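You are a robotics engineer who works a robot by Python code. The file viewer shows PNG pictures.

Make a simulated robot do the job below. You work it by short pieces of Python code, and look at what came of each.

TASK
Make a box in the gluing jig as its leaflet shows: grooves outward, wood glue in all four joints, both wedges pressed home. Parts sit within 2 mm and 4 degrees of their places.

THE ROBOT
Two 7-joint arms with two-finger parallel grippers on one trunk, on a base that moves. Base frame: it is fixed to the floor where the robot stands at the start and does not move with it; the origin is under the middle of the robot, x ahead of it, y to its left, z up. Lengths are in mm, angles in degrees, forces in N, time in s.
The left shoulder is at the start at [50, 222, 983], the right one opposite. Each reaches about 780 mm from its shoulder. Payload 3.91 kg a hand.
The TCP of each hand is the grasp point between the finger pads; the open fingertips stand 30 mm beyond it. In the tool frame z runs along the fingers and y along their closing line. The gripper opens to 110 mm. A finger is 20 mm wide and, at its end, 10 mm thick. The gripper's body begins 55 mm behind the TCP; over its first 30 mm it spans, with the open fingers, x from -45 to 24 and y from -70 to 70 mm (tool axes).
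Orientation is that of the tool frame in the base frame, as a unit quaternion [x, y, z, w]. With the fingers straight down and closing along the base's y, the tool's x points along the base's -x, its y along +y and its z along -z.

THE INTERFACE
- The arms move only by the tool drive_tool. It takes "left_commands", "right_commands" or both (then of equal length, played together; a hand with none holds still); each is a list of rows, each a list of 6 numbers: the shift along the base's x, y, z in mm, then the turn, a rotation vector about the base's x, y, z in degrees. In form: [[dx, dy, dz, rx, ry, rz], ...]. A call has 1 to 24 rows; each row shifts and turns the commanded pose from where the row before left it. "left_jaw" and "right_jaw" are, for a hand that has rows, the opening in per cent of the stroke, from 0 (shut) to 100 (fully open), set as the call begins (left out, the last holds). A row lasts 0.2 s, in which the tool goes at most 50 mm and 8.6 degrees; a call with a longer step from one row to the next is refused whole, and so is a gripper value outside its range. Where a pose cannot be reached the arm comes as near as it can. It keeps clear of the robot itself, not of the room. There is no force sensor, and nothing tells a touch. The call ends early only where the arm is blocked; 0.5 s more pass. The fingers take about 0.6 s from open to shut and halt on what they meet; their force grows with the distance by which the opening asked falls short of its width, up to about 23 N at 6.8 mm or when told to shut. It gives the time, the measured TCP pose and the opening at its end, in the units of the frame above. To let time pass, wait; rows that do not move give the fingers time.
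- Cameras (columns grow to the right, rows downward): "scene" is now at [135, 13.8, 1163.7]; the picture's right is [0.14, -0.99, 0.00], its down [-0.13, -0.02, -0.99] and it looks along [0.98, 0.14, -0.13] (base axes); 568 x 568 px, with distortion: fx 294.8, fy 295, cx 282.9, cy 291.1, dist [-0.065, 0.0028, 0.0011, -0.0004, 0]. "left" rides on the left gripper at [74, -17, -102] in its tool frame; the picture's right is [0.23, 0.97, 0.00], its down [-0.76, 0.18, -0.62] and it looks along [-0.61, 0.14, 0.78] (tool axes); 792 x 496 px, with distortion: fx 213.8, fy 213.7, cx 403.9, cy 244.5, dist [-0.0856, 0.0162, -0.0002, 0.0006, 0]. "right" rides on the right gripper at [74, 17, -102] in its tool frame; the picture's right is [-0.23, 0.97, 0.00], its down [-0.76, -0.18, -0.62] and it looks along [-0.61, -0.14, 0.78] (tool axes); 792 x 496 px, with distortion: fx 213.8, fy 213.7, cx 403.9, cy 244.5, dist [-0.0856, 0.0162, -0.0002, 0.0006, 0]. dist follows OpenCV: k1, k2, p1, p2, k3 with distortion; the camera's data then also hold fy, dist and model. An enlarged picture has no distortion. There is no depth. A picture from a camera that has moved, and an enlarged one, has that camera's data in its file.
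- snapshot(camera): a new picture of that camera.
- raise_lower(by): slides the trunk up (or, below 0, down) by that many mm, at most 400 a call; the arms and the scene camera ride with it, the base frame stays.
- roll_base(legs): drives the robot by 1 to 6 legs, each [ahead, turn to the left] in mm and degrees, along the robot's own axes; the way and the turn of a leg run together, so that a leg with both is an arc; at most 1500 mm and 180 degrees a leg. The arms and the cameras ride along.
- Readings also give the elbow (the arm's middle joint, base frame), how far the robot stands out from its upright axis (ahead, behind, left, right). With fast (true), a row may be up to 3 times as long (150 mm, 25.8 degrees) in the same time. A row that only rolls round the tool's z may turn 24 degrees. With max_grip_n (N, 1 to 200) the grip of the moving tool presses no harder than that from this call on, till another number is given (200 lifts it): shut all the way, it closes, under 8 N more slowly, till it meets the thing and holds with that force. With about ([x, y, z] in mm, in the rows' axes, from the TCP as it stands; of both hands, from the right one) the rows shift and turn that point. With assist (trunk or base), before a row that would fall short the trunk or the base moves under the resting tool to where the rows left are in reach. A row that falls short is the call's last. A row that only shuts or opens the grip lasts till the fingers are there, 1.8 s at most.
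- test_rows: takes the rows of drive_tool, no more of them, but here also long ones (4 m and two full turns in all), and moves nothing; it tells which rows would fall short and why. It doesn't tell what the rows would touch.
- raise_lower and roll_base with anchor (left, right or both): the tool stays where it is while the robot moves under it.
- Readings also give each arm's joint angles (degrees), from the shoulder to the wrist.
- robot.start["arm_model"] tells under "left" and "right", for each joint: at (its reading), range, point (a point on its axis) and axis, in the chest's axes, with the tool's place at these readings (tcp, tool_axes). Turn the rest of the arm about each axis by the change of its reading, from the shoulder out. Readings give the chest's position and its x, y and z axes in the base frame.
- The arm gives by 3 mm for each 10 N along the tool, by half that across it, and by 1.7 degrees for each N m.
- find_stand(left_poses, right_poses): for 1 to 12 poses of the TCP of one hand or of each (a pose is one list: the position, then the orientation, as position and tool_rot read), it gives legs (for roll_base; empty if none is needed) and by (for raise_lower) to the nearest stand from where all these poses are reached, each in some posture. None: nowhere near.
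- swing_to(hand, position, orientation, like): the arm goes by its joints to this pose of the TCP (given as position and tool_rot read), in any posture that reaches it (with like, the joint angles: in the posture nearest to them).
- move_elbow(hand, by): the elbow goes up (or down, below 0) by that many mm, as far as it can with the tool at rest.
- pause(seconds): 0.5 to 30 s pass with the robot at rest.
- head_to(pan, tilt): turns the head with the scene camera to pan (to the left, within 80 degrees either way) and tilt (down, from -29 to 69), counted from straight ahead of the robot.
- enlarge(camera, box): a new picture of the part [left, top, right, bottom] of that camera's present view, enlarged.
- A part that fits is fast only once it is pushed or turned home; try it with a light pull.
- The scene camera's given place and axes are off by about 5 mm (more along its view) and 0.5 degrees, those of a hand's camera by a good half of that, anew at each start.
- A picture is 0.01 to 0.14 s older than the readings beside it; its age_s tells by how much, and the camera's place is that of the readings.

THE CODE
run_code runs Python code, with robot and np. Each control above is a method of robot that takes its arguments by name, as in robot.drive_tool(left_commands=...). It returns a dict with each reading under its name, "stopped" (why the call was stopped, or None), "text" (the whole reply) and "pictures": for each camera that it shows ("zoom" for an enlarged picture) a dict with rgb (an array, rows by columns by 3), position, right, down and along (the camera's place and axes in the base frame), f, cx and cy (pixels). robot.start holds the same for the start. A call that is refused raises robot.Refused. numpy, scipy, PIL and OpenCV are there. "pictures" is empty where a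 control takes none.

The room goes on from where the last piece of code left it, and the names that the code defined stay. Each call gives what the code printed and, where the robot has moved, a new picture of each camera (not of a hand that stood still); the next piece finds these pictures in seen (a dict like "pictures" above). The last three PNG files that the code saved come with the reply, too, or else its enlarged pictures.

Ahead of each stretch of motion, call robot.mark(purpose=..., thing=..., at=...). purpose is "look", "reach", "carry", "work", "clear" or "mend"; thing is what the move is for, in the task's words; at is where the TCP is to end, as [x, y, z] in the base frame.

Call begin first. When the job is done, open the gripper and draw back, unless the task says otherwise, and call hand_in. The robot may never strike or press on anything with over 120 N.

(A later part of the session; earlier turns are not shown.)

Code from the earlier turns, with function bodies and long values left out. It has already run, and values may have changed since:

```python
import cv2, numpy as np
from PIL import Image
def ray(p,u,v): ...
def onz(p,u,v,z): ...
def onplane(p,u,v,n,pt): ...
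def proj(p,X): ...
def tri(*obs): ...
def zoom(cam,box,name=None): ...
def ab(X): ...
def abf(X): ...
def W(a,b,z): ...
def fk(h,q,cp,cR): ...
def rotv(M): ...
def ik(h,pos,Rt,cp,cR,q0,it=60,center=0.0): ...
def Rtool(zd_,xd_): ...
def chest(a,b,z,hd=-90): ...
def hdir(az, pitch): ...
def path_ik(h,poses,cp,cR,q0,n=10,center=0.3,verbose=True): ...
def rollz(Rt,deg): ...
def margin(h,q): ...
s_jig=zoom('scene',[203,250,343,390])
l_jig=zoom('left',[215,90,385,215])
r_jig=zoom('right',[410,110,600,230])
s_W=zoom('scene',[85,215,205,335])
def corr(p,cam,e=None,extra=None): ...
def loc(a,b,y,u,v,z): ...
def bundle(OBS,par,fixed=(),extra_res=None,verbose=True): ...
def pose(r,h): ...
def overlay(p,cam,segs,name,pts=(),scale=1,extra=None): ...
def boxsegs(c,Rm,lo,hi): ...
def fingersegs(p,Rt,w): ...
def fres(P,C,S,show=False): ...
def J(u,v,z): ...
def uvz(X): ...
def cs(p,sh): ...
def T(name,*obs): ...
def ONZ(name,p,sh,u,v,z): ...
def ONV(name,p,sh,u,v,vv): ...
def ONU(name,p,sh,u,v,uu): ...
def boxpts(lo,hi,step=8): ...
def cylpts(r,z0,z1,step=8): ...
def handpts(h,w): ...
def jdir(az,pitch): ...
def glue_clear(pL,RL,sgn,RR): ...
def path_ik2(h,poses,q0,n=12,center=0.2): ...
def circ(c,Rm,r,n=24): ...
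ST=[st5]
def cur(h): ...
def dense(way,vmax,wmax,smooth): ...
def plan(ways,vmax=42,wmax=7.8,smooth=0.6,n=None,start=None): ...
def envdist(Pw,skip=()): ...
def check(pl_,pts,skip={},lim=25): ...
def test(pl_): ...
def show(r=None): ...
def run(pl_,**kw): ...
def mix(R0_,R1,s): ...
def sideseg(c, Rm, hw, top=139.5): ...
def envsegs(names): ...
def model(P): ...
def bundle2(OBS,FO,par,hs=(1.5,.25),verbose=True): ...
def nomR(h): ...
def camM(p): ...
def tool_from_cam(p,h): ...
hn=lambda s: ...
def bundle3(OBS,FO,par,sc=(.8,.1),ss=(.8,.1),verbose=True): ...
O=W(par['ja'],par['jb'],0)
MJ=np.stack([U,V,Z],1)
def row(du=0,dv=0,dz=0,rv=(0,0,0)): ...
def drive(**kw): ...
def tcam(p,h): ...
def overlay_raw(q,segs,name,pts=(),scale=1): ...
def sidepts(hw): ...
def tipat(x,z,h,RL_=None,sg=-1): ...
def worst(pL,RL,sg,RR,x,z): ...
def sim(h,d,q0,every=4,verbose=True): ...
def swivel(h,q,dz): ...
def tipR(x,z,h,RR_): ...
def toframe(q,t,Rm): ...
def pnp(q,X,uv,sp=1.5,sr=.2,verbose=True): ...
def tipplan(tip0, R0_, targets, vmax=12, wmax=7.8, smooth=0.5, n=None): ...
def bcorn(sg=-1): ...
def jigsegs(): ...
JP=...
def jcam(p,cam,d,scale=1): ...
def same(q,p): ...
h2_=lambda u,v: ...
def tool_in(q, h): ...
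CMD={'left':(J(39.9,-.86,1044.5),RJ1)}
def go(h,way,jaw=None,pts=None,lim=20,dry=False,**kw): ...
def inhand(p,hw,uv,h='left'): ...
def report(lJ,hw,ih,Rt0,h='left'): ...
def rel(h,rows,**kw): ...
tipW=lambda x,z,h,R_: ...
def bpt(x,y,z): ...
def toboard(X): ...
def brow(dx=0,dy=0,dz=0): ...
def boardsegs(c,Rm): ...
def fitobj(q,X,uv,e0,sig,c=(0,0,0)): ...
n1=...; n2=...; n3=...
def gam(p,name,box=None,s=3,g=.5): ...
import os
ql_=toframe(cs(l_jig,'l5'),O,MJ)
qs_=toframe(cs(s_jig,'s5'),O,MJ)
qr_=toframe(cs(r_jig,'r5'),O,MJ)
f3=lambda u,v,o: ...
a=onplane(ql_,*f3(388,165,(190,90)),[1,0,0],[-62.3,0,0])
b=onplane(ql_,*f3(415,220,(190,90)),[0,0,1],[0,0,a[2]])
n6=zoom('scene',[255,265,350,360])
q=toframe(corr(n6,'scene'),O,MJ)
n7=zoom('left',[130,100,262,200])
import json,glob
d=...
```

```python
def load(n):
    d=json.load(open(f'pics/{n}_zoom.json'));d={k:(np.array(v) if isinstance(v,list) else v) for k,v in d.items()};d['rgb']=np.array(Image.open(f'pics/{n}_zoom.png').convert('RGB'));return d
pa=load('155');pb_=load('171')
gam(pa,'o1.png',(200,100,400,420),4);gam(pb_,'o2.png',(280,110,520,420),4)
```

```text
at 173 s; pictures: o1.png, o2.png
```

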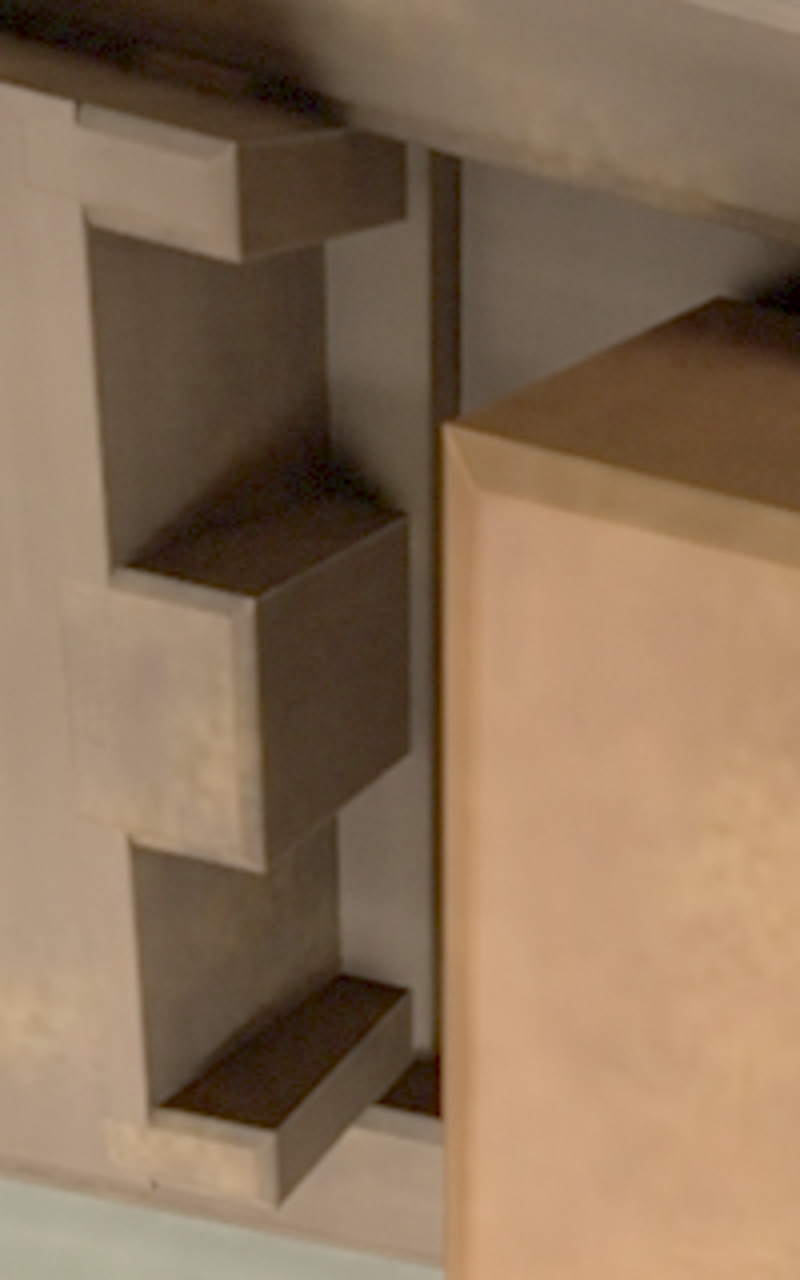

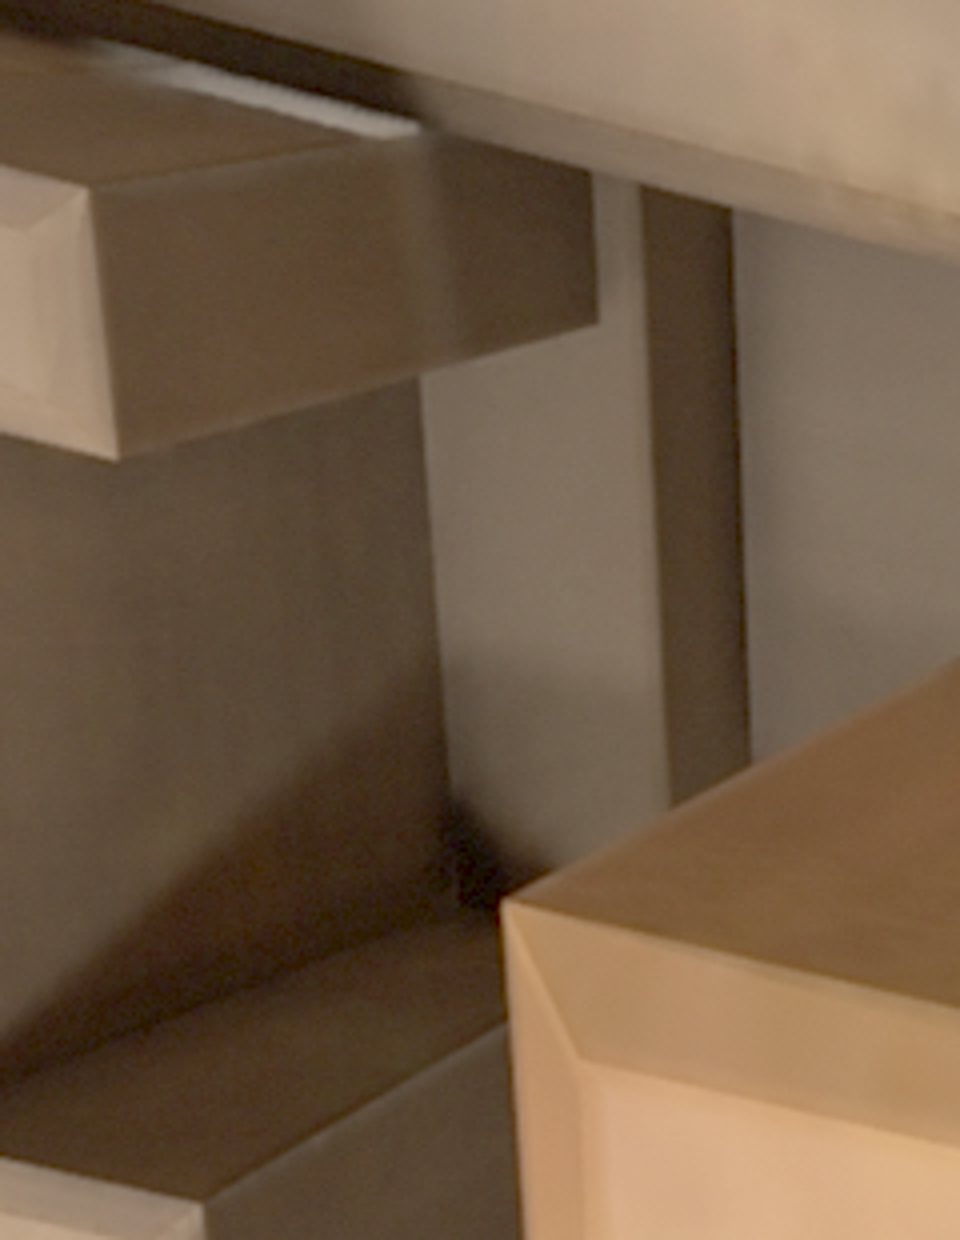

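```python
qa=jcam(pa,'left',dict(cFR=(622,413),cFL=(1106,538),kOF=(195,191),kOB=(286,757),wOF=(1341,369)),2)
f4=lambda u,v,o:((u+.5)/4-.5+o[0],(v+.5)/4-.5+o[1])
qb=jcam(pb_,'left',dict(cFR=f4(504,899,(280,110))))
def line_uz(obs):
    Am=[];bm=[]
    for q,uv in obs:
        o,d=ray(q,*uv);n=np.array([d[2],-d[0]]);n/=np.linalg.norm(n);Am.append(n);bm.append(n@o[[0,2]])
    x=np.linalg.lstsq(np.array(Am),np.array(bm),rcond=None)[0];return x,np.array(Am)@x-bm
for n,a_,b_,c_ in(('rib top',(241,261),(118,459),(193,222)),('rib foot',(405,218),(598,323),(388,165)),('ledge edge',(431,300),(655,500),(415,220)),('ledge foot',(461,300),(742,500),(454,220)),('slot back',(327,330),(433,550),(343,250))):
    print(n,line_uz([(qa,f4(*a_,(200,100))),(qb,f4(*b_,(280,110))),(ql_,f3(*c_,(190,90)))]))
print(tri((qa,*f4(405,218,(200,100))),(qb,*f4(598,323,(280,110))),(ql_,*f3(388,165,(190,90)))))
```

```text
pnp [ 0.25 -0.4   0.36  0.06 -0.01 -0.02] res 1.3
pnp [-0.56 -0.29  0.3   0.    0.    0.  ] res 0.0
rib top (array([-61.97, 971.36]), array([ 0.02, -0.05,  0.02]))
rib foot (array([-62.43, 924.5 ]), array([-0.13,  0.2 , -0.07]))
ledge edge (array([-60.53, 923.3 ]), array([ 0.02, -0.04,  0.01]))
ledge foot (array([-60.47, 912.63]), array([-0.09,  0.12, -0.04]))
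slot back (array([-70.22, 923.91]), array([-0.04,  0.07, -0.03]))
(array([-62.35,  36.85, 924.71]), [0.3, 0.4, 0.1])
at 173 s; pictures: none, as the robot has not moved
```

```python
acc=np.zeros((568,568,3))
for i in range(6):
    n6=zoom('scene',[255,265,350,360]);acc+=n6['rgb']
a=acc/6;sub=a[200:380,195:255]
sub=np.clip((sub-8)/70,0,1)**.8
Image.fromarray((255*sub).astype(np.uint8)).resize((420,1260),Image.BICUBIC).save('o1.png')
q=jcam(n6,'scene',dict(W2IF=(130+123/3,60+288/3)))
for z_ in(1004,1010,1018): print(z_,(proj(q,[-45.4,43.4,z_])[0]-[195,200])*7,(proj(q,[-45.4,0,z_])[0]-[195,200])*7)
for n,x in(('NF end',122),('W2 in',132),('W2 out',235),('board out',432),('rib',443)): print(n,onplane(q,130+x/3,60+1190/3,[0,1,0],[0,44,0]))
```

```text
pnp [-0.02 -0.56  0.5  -0.   -0.   -0.  ] res 0.1
1004 [122.98 692.14] [ 248.83 -322.42]
1010 [124.71 574.85] [ 251.8  -442.46]
1018 [127.08 414.15] [ 255.86 -606.63]
NF end [-35.58  44.   939.05]
W2 in [-36.42  44.   939.19]
W2 out [-44.98  44.   940.67]
board out [-61.15  44.   943.46]
rib [-62.05  44.   943.61]
at 173 s; pictures: o1.png
```

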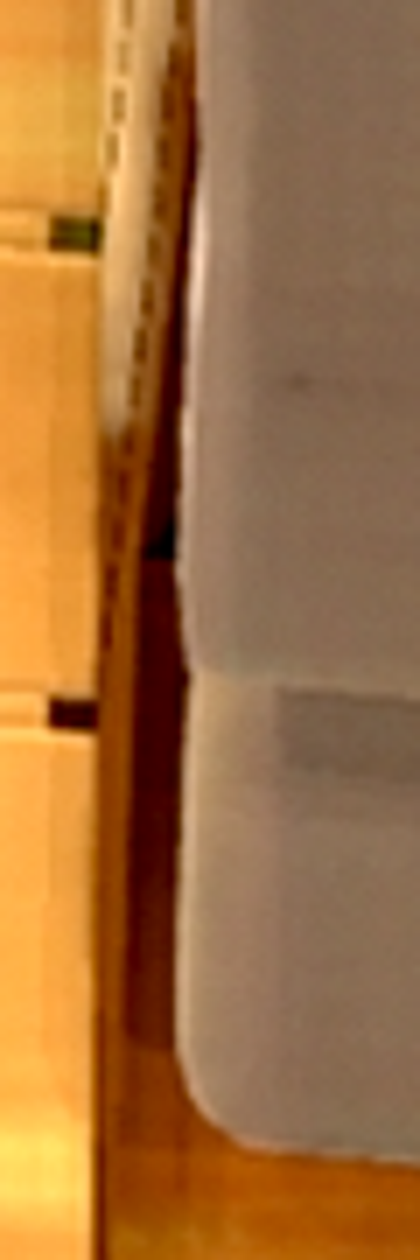

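```python
show()
print(CMD)
import inspect
print(JP)
r=robot.snapshot(camera='right'); pr=r['pictures']['right']
from PIL import Image
Image.fromarray(pr['rgb']).resize((1584,992),Image.LANCZOS).save('r.png')
z=zoom('scene',[205,230,355,380],'s.png')
```

```text
t 173.1 stopped None chest z 1202.5
left [ 173.8   55.3 1134.9] z [0.008, -0.001, -1.0] x [0.004, 1.0, -0.001] w 30.9 q [119.7, 63.1, -98.4, 121.9, 110.8, -98.6, 58.6] elb [ 405.9  216.3 1273.3]
right [ -59.1   -1.4 1023.3] z [0.009, 0.011, -1.0] x [1.0, 0.002, 0.009] w 86.8 q [90.4, 13.8, -88.8, 96.3, -88.7, 90.8, -7.0] elb [-345.5   47.9 1204.6]
{'left': (array([1055.8 ,  267.63, 1135.  ]), array([[-0.23,  0.97, -0.  ],
       [ 0.97,  0.23, -0.  ],
       [ 0.  , -0.  , -1.  ]])), 'right': (array([ 840.02,  160.35, 1014.3 ]), array([[ 0.97,  0.23,  0.01],
       [ 0.23, -0.97, -0.  ],
       [ 0.01,  0.  , -1.  ]]))}
{'cFL': (35.5, 35.6, 1008.7), 'cFR': (-35.5, 35.6, 1008.7), 'cBR': (-35.5, -35.6, 1008.7), 'cBL': (35.5, -35.6, 1008.7), 'wOF': (70, 61.9, 969.6), 'wOB': (70, -61.9, 969.6), 'kOF': (-109.7, 44.6, 971.5), 'kOB': (-109.7, -44.6, 971.5), 'bFL': (70, 61.9, 894.1), 'bFR': (-109.7, 61.9, 894.1), 'wIB': (44.2, -61.9, 969), 'W1OB': (44.2, -43.7, 1051.3), 'W1IB': (36.2, -43.5, 1051.3), 'W1OF': (44.2, 44.5, 1051.3), 'W1IF': (36.2, 44.5, 1051.3), 'W2IF': (-36.7, 44.5, 1051.3), 'W2OF': (-44.7, 44.5, 1051.3), 'W2OB': (-44.7, -43.5, 1051.3), 'W2IB': (-36.7, -43.5, 1051.3), 'hFL': (-13.5, -142.5, 914.5), 'hFR': (-103.5, -142.5, 914.5)}
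at 173 s; pictures: r.png, s.png
```

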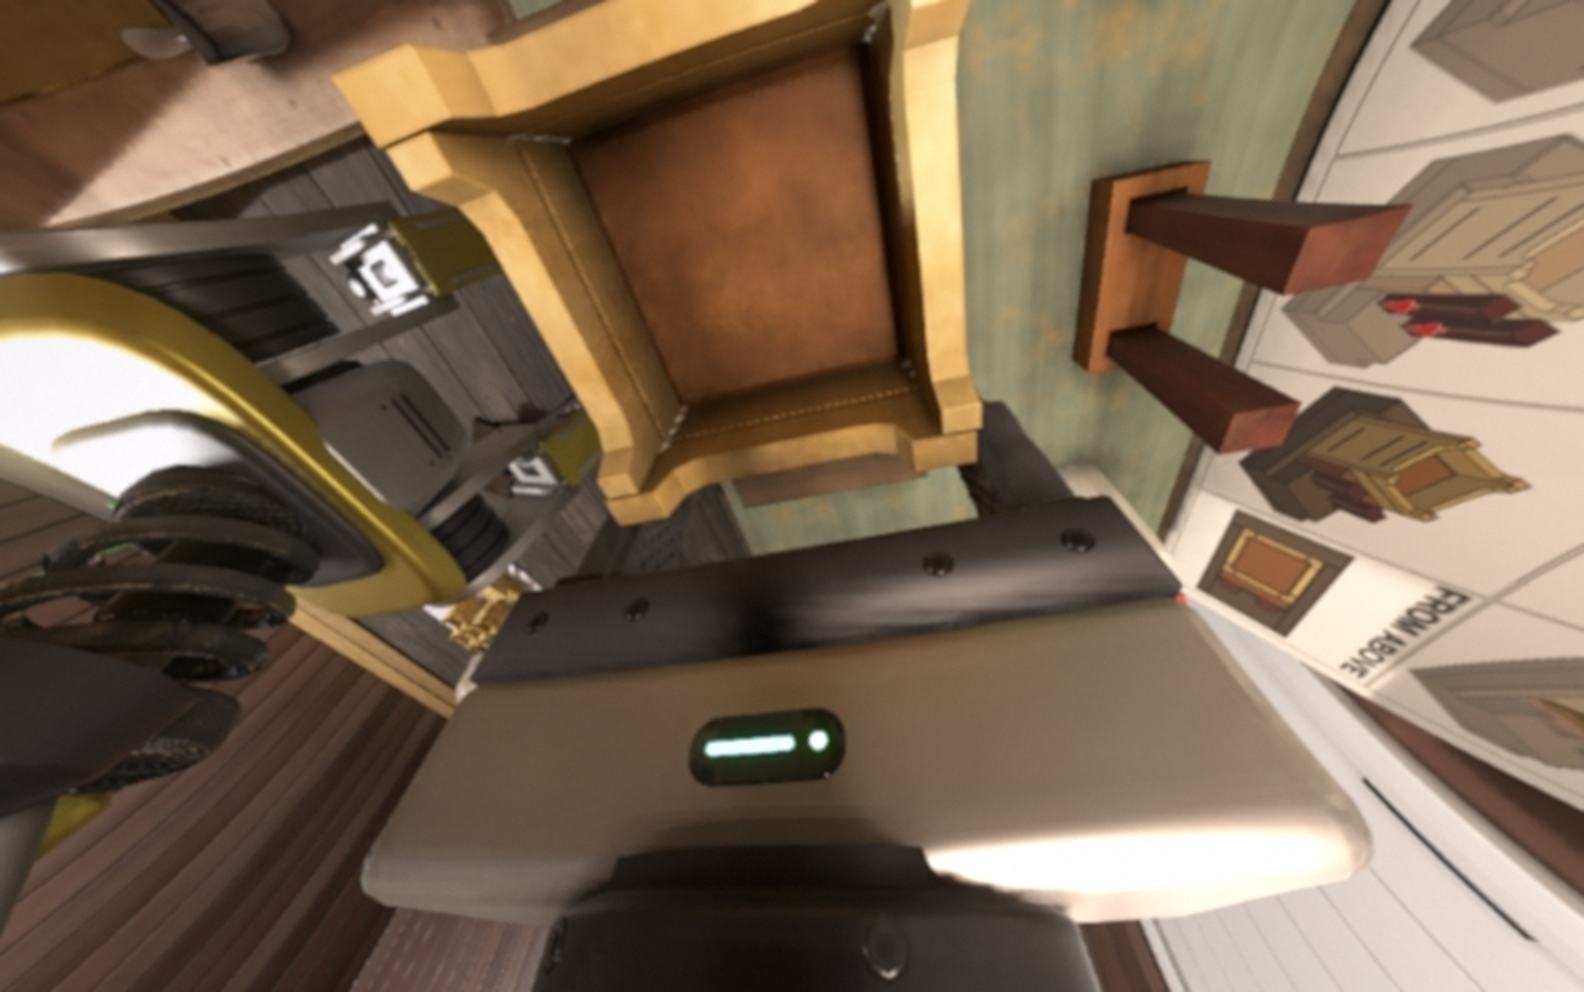

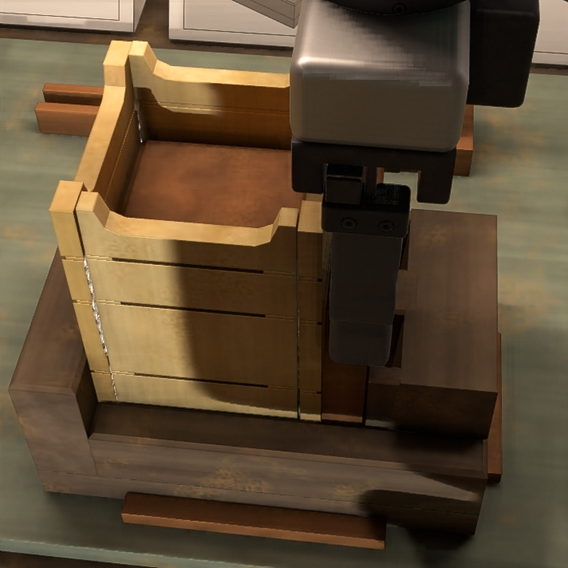

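```python
import os, glob
L=[]
for k,v in list(globals().items()):
    if isinstance(v,dict) and 'rgb' in v and 'position' in v:
        L.append((k,v['rgb'].shape,np.round(uvz(np.array(v['position']))).tolist(),round(float(v['f']))))
for l in L: print(l)
print(sorted(glob.glob('*.png'),key=os.path.getmtime))
print(os.getcwd())
```

```text
('S0', (568, 568, 3), [-780.0, 20.0, 1164.0], 295)
('z1', (568, 568, 3), [-69.0, 399.0, 1122.0], 2552)
('z2', (568, 568, 3), [-69.0, 399.0, 1122.0], 2504)
('z3', (498, 792, 3), [-143.0, 145.0, 1248.0], 788)
('S1', (568, 568, 3), [-785.0, 39.0, 1118.0], 295)
('R0', (496, 792, 3), [-569.0, -142.0, 1250.0], 214)
('L0', (496, 792, 3), [-602.0, 157.0, 1272.0], 214)
('z', (568, 568, 3), [-64.0, 277.0, 1319.0], 1105)
('q', (568, 568, 3), [-914.0, 324.0, 1312.0], 1752)
('S3', (568, 568, 3), [-69.0, 399.0, 1122.0], 295)
('R3', (496, 792, 3), [-143.0, 145.0, 1248.0], 214)
('L3', (496, 792, 3), [132.0, 272.0, 1273.0], 214)
('za', (568, 568, 3), [-69.0, 399.0, 1122.0], 1560)
('zb', (568, 568, 3), [-69.0, 399.0, 1122.0], 1509)
('zc', (568, 568, 3), [-69.0, 399.0, 1122.0], 805)
('zd', (568, 568, 3), [-69.0, 399.0, 1122.0], 1052)
('ze', (568, 568, 3), [-69.0, 399.0, 1122.0], 873)
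('zf', (568, 568, 3), [-69.0, 399.0, 1122.0], 1134)
('zg', (498, 792, 3), [-143.0, 145.0, 1248.0], 800)
('zh', (498, 792, 3), [-143.0, 145.0, 1248.0], 595)
('zi', (498, 792, 3), [132.0, 272.0, 1273.0], 1038)
('zj', (568, 568, 3), [-69.0, 399.0, 1122.0], 1521)
('zk', (568, 568, 3), [-69.0, 399.0, 1122.0], 1456)
('zl', (568, 568, 3), [-69.0, 399.0, 1122.0], 1671)
('S4', (568, 568, 3), [-69.0, 399.0, 1342.0], 295)
('ya', (568, 568, 3), [-69.0, 399.0, 1342.0], 1376)
('yb', (568, 568, 3), [-69.0, 399.0, 1342.0], 1374)
('yc', (568, 568, 3), [-69.0, 399.0, 1342.0], 1306)
('S5', (568, 568, 3), [-64.0, 276.0, 1318.0], 295)
('L5', (496, 792, 3), [116.0, 125.0, 1274.0], 214)
('R5', (496, 792, 3), [-142.0, 147.0, 1249.0], 214)
('s_jig', (568, 568, 3), [-64.0, 276.0, 1318.0], 1183)
('l_jig', (498, 792, 3), [116.0, 125.0, 1274.0], 753)
('r_jig', (498, 792, 3), [-142.0, 147.0, 1249.0], 800)
('s_W', (568, 568, 3), [-64.0, 276.0, 1318.0], 1320)
('s_N', (568, 568, 3), [-64.0, 276.0, 1318.0], 1309)
('l_W', (498, 792, 3), [116.0, 125.0, 1274.0], 794)
('s_wd', (568, 568, 3), [-64.0, 276.0, 1318.0], 1745)
('s_b', (568, 568, 3), [-64.0, 276.0, 1318.0], 1043)
('l_b', (498, 792, 3), [116.0, 125.0, 1274.0], 526)
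('pr', (496, 792, 3), [12.0, -20.0, 1125.0], 214)
('lf1', (498, 792, 3), [116.0, 125.0, 1274.0], 1004)
('lf2', (498, 792, 3), [116.0, 125.0, 1274.0], 1007)
('sf', (568, 568, 3), [-64.0, 276.0, 1318.0], 733)
('rf1', (498, 792, 3), [-142.0, 147.0, 1249.0], 1007)
('rf2', (498, 792, 3), [-142.0, 147.0, 1249.0], 1003)
('sf2', (568, 568, 3), [-64.0, 276.0, 1318.0], 696)
('r_wd', (498, 792, 3), [-142.0, 147.0, 1249.0], 1636)
('c1', (498, 792, 3), [-292.0, -130.0, 1033.0], 496)
('c2', (498, 792, 3), [-292.0, -130.0, 1033.0], 706)
('sb', (568, 568, 3), [-64.0, 276.0, 1318.0], 1700)
('lb', (498, 792, 3), [116.0, 125.0, 1274.0], 1060)
('S6', (568, 568, 3), [-64.0, 276.0, 1318.0], 295)
('L6', (496, 792, 3), [137.0, -19.0, 1133.0], 214)
('R6', (496, 792, 3), [-292.0, -130.0, 1033.0], 214)
('a1', (498, 792, 3), [137.0, -19.0, 1133.0], 502)
('a2', (498, 792, 3), [-292.0, -130.0, 1033.0], 409)
('a3', (498, 792, 3), [-292.0, -130.0, 1033.0], 430)
('b1', (498, 792, 3), [-292.0, -130.0, 1033.0], 352)
('b2', (568, 568, 3), [-64.0, 276.0, 1318.0], 1690)
('c3', (498, 792, 3), [137.0, -19.0, 1133.0], 498)
('c4', (568, 568, 3), [-64.0, 276.0, 1318.0], 1639)
('c5', (498, 792, 3), [137.0, -19.0, 1133.0], 1253)
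('c6', (498, 792, 3), [-292.0, -130.0, 1033.0], 822)
('d1', (498, 792, 3), [138.0, -23.0, 1173.0], 1174)
('d2', (498, 792, 3), [-292.0, -132.0, 1034.0], 1089)
('d3', (568, 568, 3), [-64.0, 276.0, 1318.0], 1558)
('e1', (568, 568, 3), [-64.0, 276.0, 1318.0], 1690)
('e2', (498, 792, 3), [138.0, 68.0, 1140.0], 1187)
('e3', (568, 568, 3), [-64.0, 276.0, 1318.0], 1176)
('g0', (498, 792, 3), [-316.0, -100.0, 1032.0], 1074)
('g1', (498, 792, 3), [-240.0, -48.0, 1203.0], 1074)
('h1', (568, 568, 3), [-64.0, 276.0, 1318.0], 1089)
('h2', (498, 792, 3), [-136.0, -62.0, 1167.0], 820)
('h3', (498, 792, 3), [137.0, 69.0, 1140.0], 1191)
('h4', (498, 792, 3), [137.0, 69.0, 1140.0], 849)
('sB', (568, 568, 3), [-1180.0, 297.0, 22.0], 1081)
('rB', (498, 792, 3), [-1002.0, 125.0, 161.0], 676)
('k1', (568, 568, 3), [-64.0, 276.0, 1315.0], 1081)
('k2', (498, 792, 3), [-29.0, 67.0, 1171.0], 455)
('k3', (498, 792, 3), [175.0, -76.0, 1137.0], 1181)
('sB2', (568, 568, 3), [-654.0, -238.0, 31.0], 1718)
('m1', (568, 568, 3), [-64.0, 276.0, 1315.0], 1185)
('m2', (498, 792, 3), [175.0, -76.0, 1137.0], 363)
('m3', (498, 792, 3), [-132.0, 42.0, 1144.0], 473)
('n1', (498, 792, 3), [14.0, -18.0, 1187.0], 352)
('n2', (568, 568, 3), [-64.0, 276.0, 1319.0], 1105)
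('n3', (498, 792, 3), [159.0, 129.0, 1237.0], 529)
('lJ', (498, 792, 3), [-736.0, 131.0, 1236.0], 529)
('sJ', (568, 568, 3), [-914.0, 324.0, 1312.0], 1105)
('n4', (498, 792, 3), [12.0, -20.0, 1125.0], 393)
('n5', (498, 792, 3), [14.0, -18.0, 1187.0], 682)
('rJ', (498, 792, 3), [-902.0, 17.0, 1191.0], 482)
('k4', (498, 792, 3), [-127.0, 46.0, 1152.0], 508)
('n6', (568, 568, 3), [-64.0, 277.0, 1319.0], 1752)
('q5', (498, 792, 3), [-902.0, 17.0, 1191.0], 682)
('sw', (568, 568, 3), [-914.0, 324.0, 1311.0], 1745)
('ql_', (498, 792, 3), [-775.0, 134.0, 1274.0], 753)
('qs_', (568, 568, 3), [-914.0, 324.0, 1311.0], 1183)
('qr_', (498, 792, 3), [-1018.0, 216.0, 1255.0], 800)
('n7', (498, 792, 3), [157.0, 130.0, 1237.0], 912)
('pa', (498, 792, 3), [27.0, 74.0, 1220.0], 633)
('pb_', (498, 792, 3), [23.0, 74.0, 1151.0], 1087)
('qa', (498, 792, 3), [-874.0, 105.0, 1220.0], 633)
('qb', (498, 792, 3), [-878.0, 107.0, 1151.0], 1087)
['L5.png', 'L6.png', 'o3.png', 'o2.png', 'o1.png', 'r.png', 's.png']
/workdir/runs/start0
at 173 s; pictures: none, as the robot has not moved
```

```python
gam(r_jig,'o1.png',s=2,g=0.6)
gam(l_jig,'o2.png',s=2,g=0.6)
gam(s_W,'o3.png',s=2,g=0.9)
```

```text
at 173 s; pictures: o1.png, o2.png, o3.png
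```

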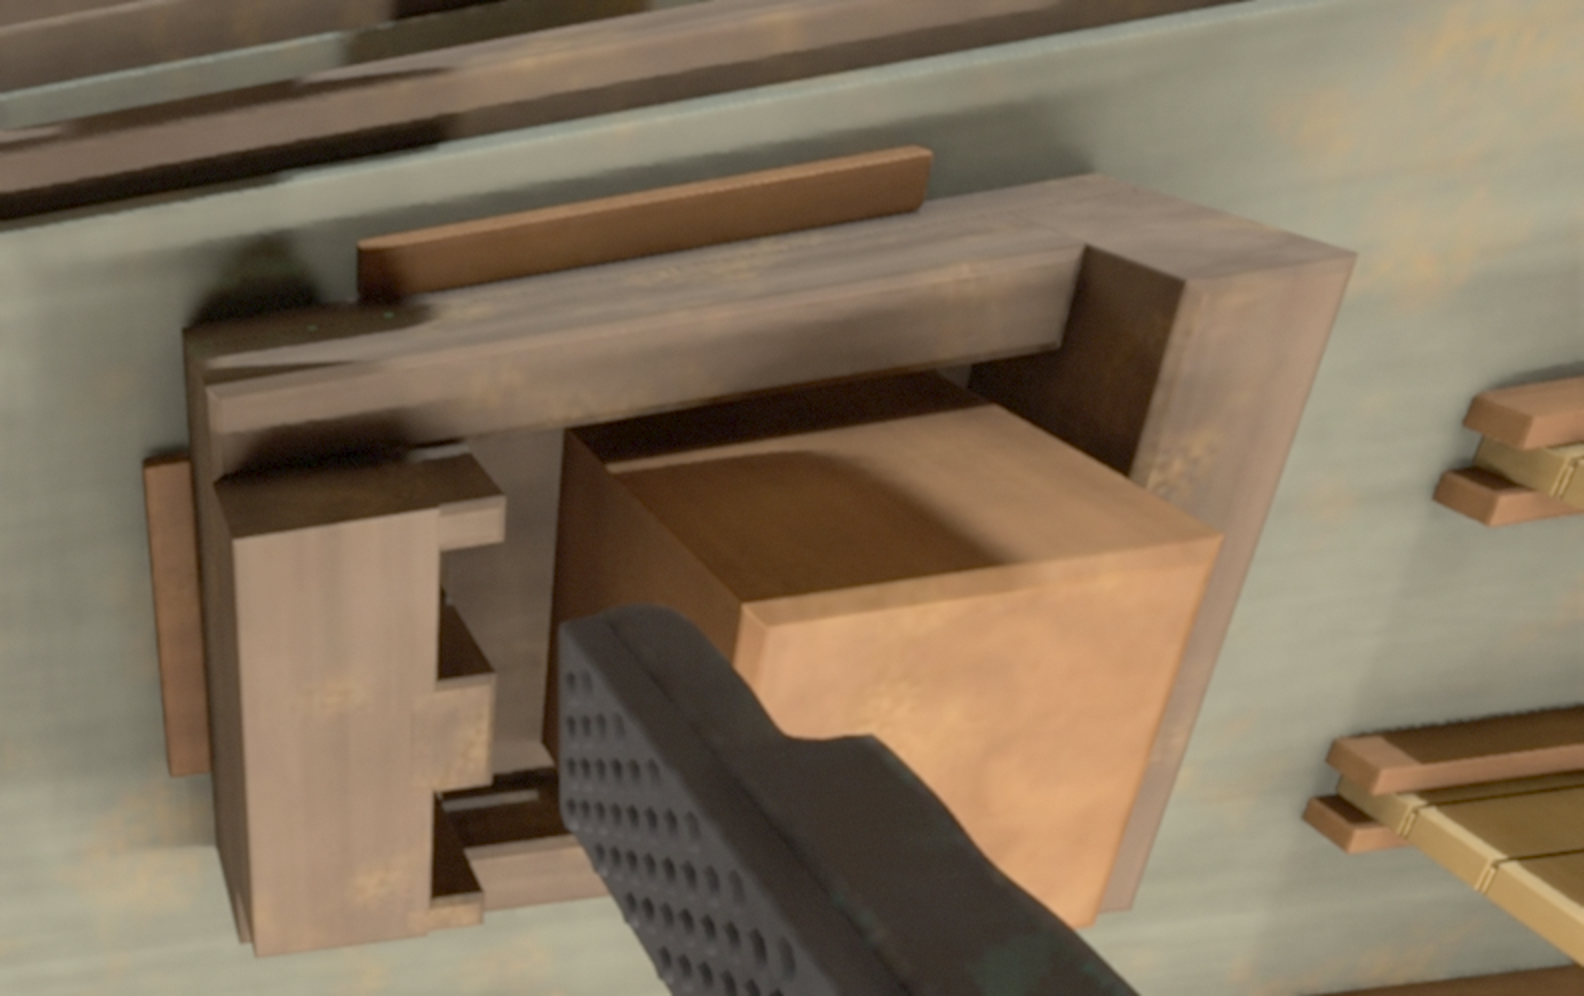

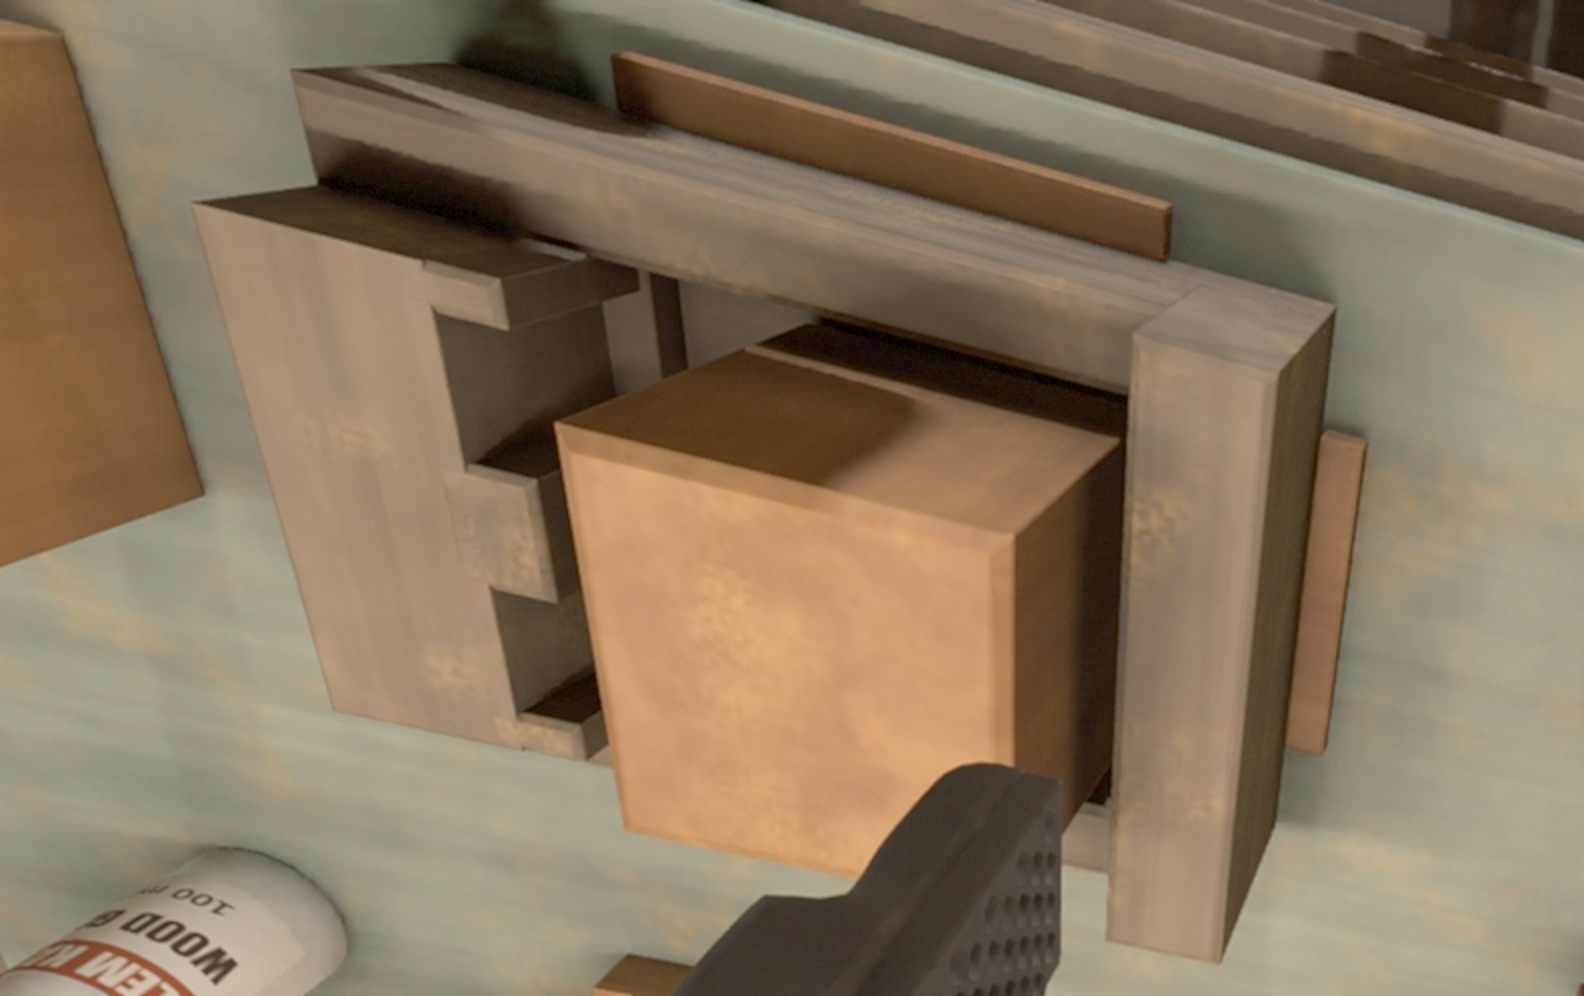

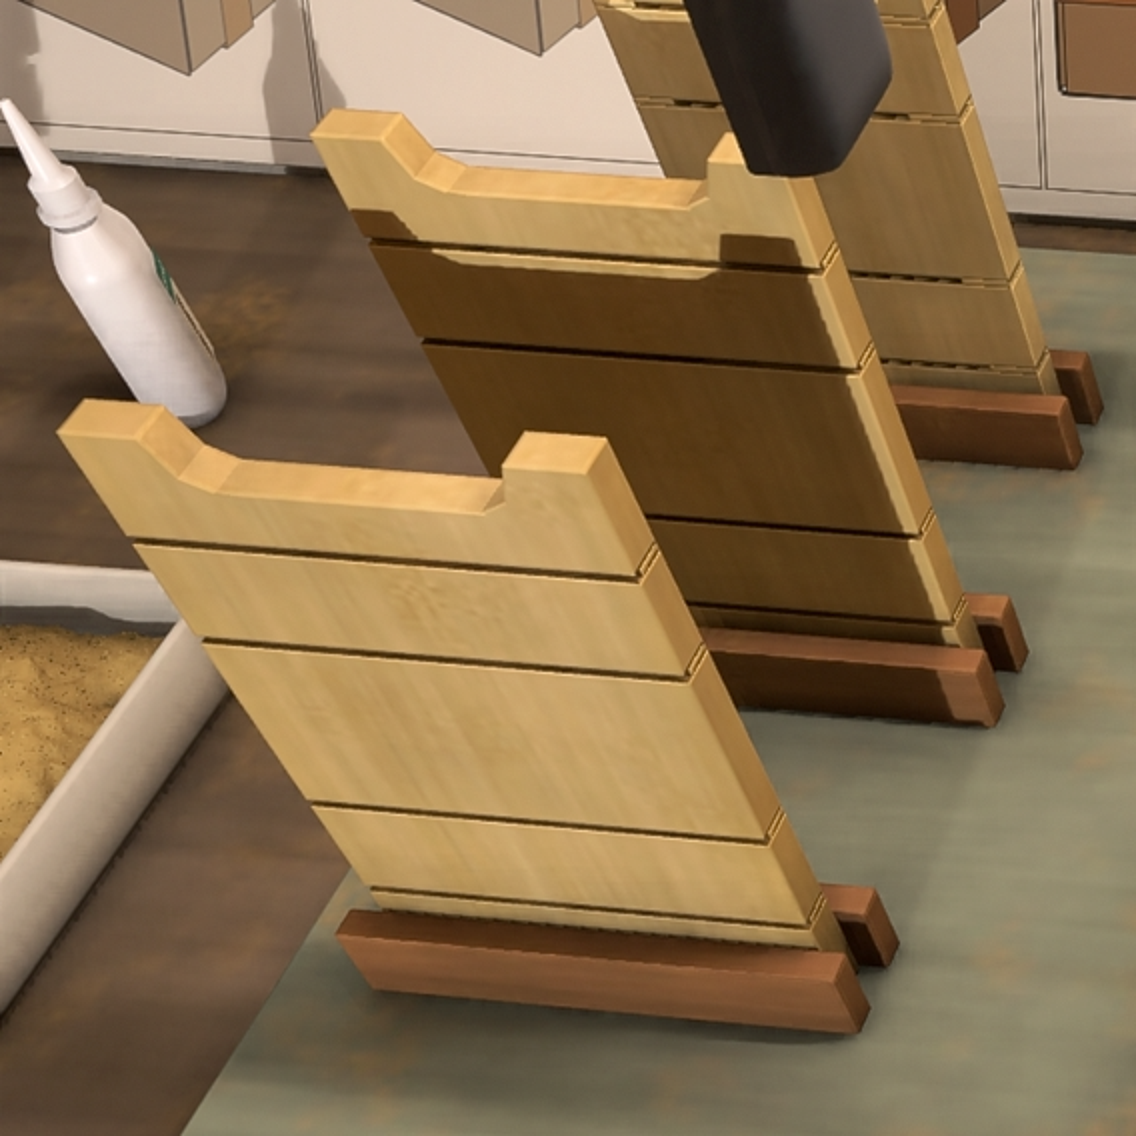

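```python
gam(n1,'o1.png',s=2,g=0.6)
gam(n3,'o2.png',s=2,g=0.6)
gam(n2,'o3.png',s=2,g=0.6)
```

```text
at 173 s; pictures: o1.png, o2.png, o3.png
```

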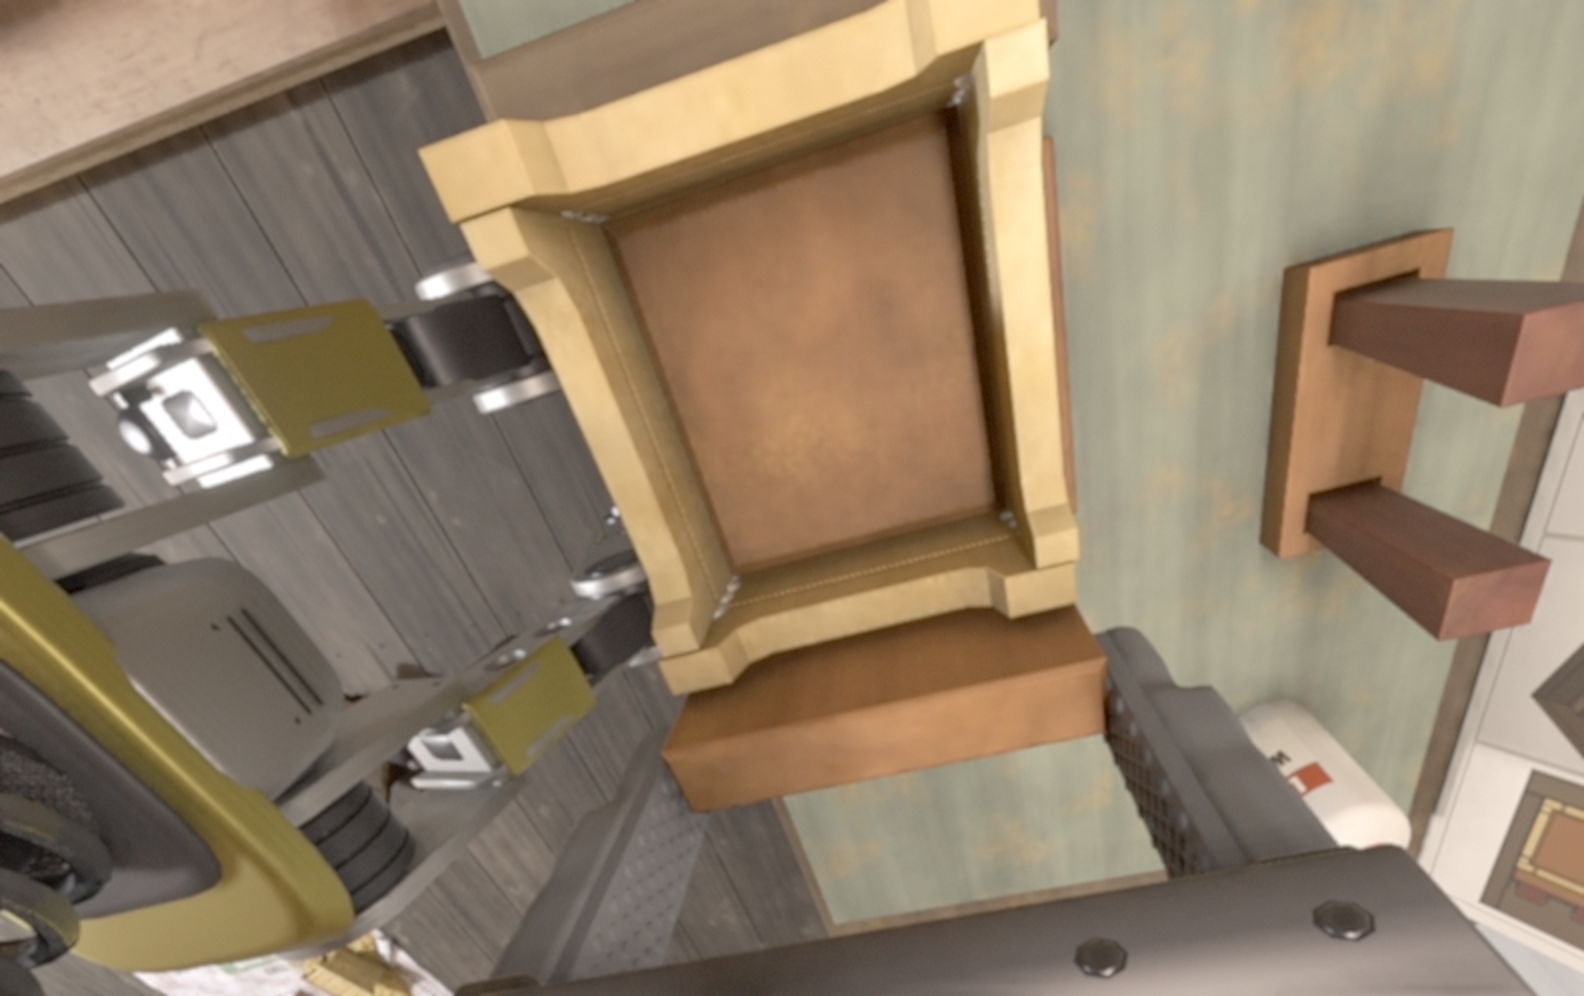

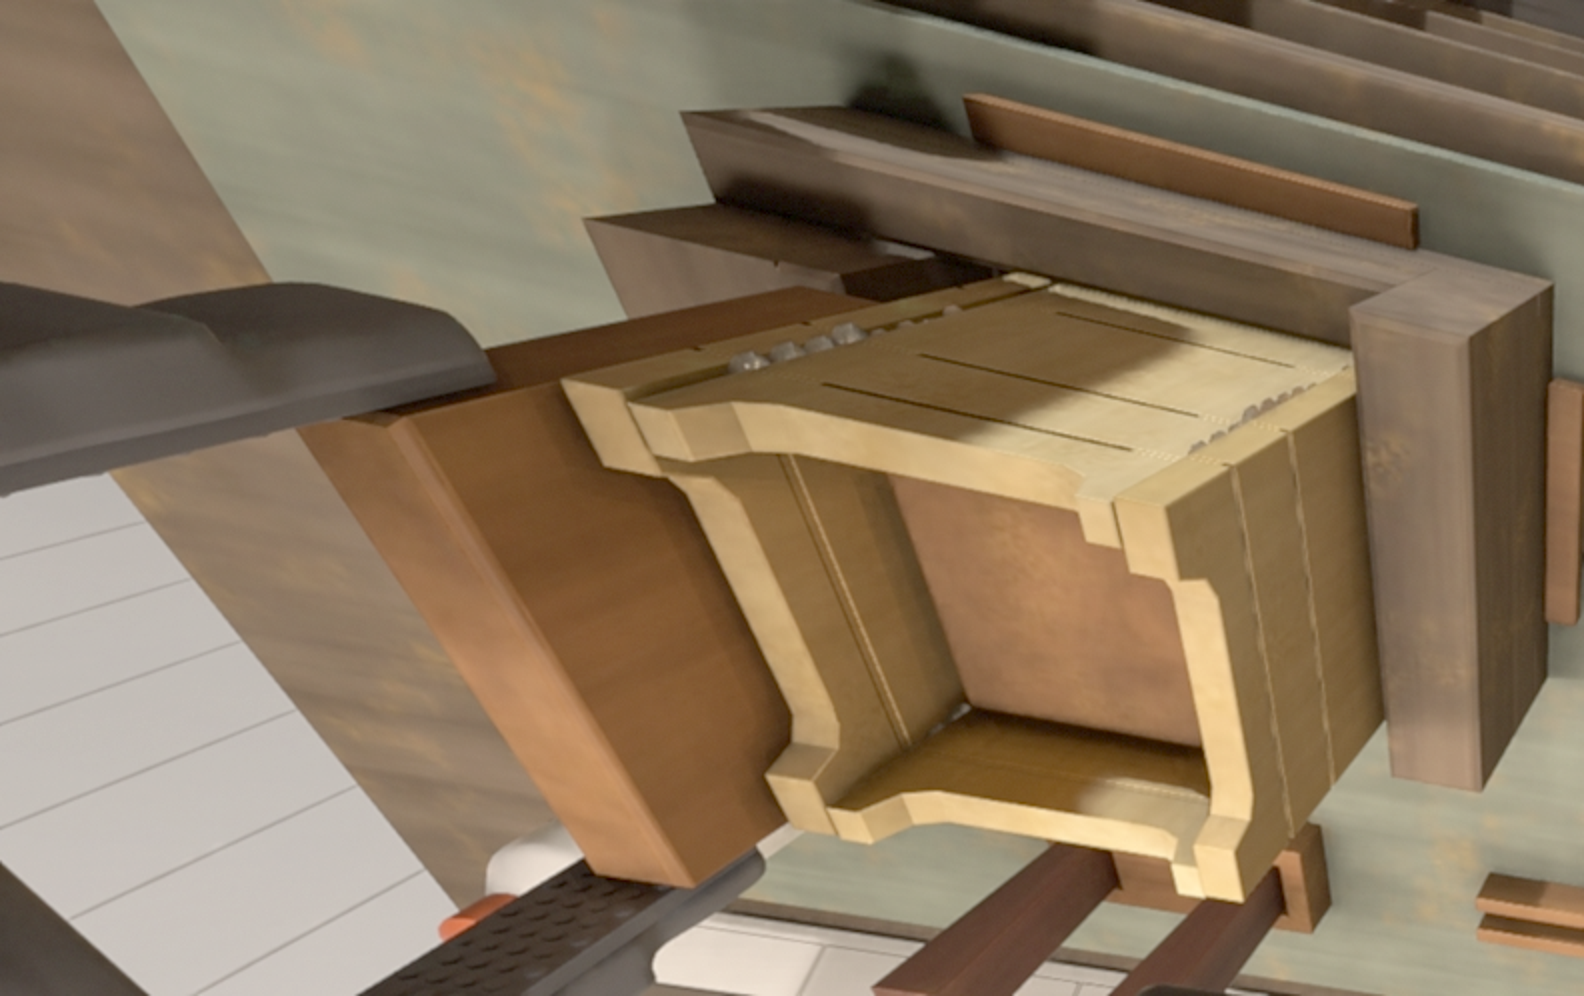

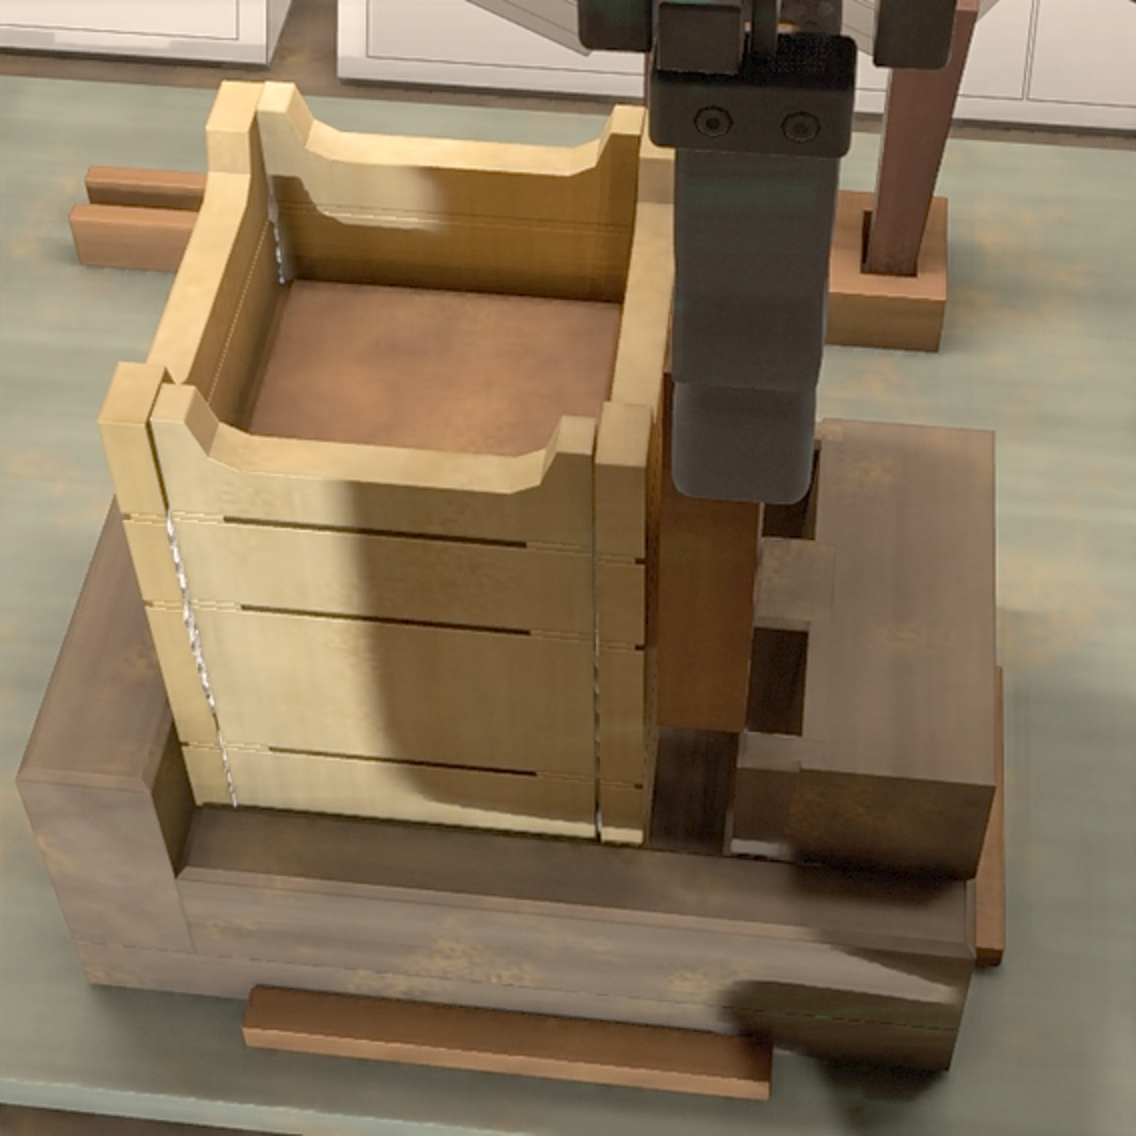

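```python
r=robot.snapshot(camera='left'); pl=r['pictures']['left']
c=corr(pl,'left')
for X in [(-44,44,1051),(-60,44,993),(-60,-44,1080),(-60,44,941)]:
    print(X,np.round(proj(c,J(*X)),1))
Image.fromarray(pl['rgb']).resize((1584,992),Image.LANCZOS).save('o1.png')
```

```text
(-44, 44, 1051) [[163.  150.4]]
(-60, 44, 993) [[194.8 133. ]]
(-60, -44, 1080) [[162.1 243.7]]
(-60, 44, 941) [[225.6 124.3]]
at 173 s; pictures: o1.png
```

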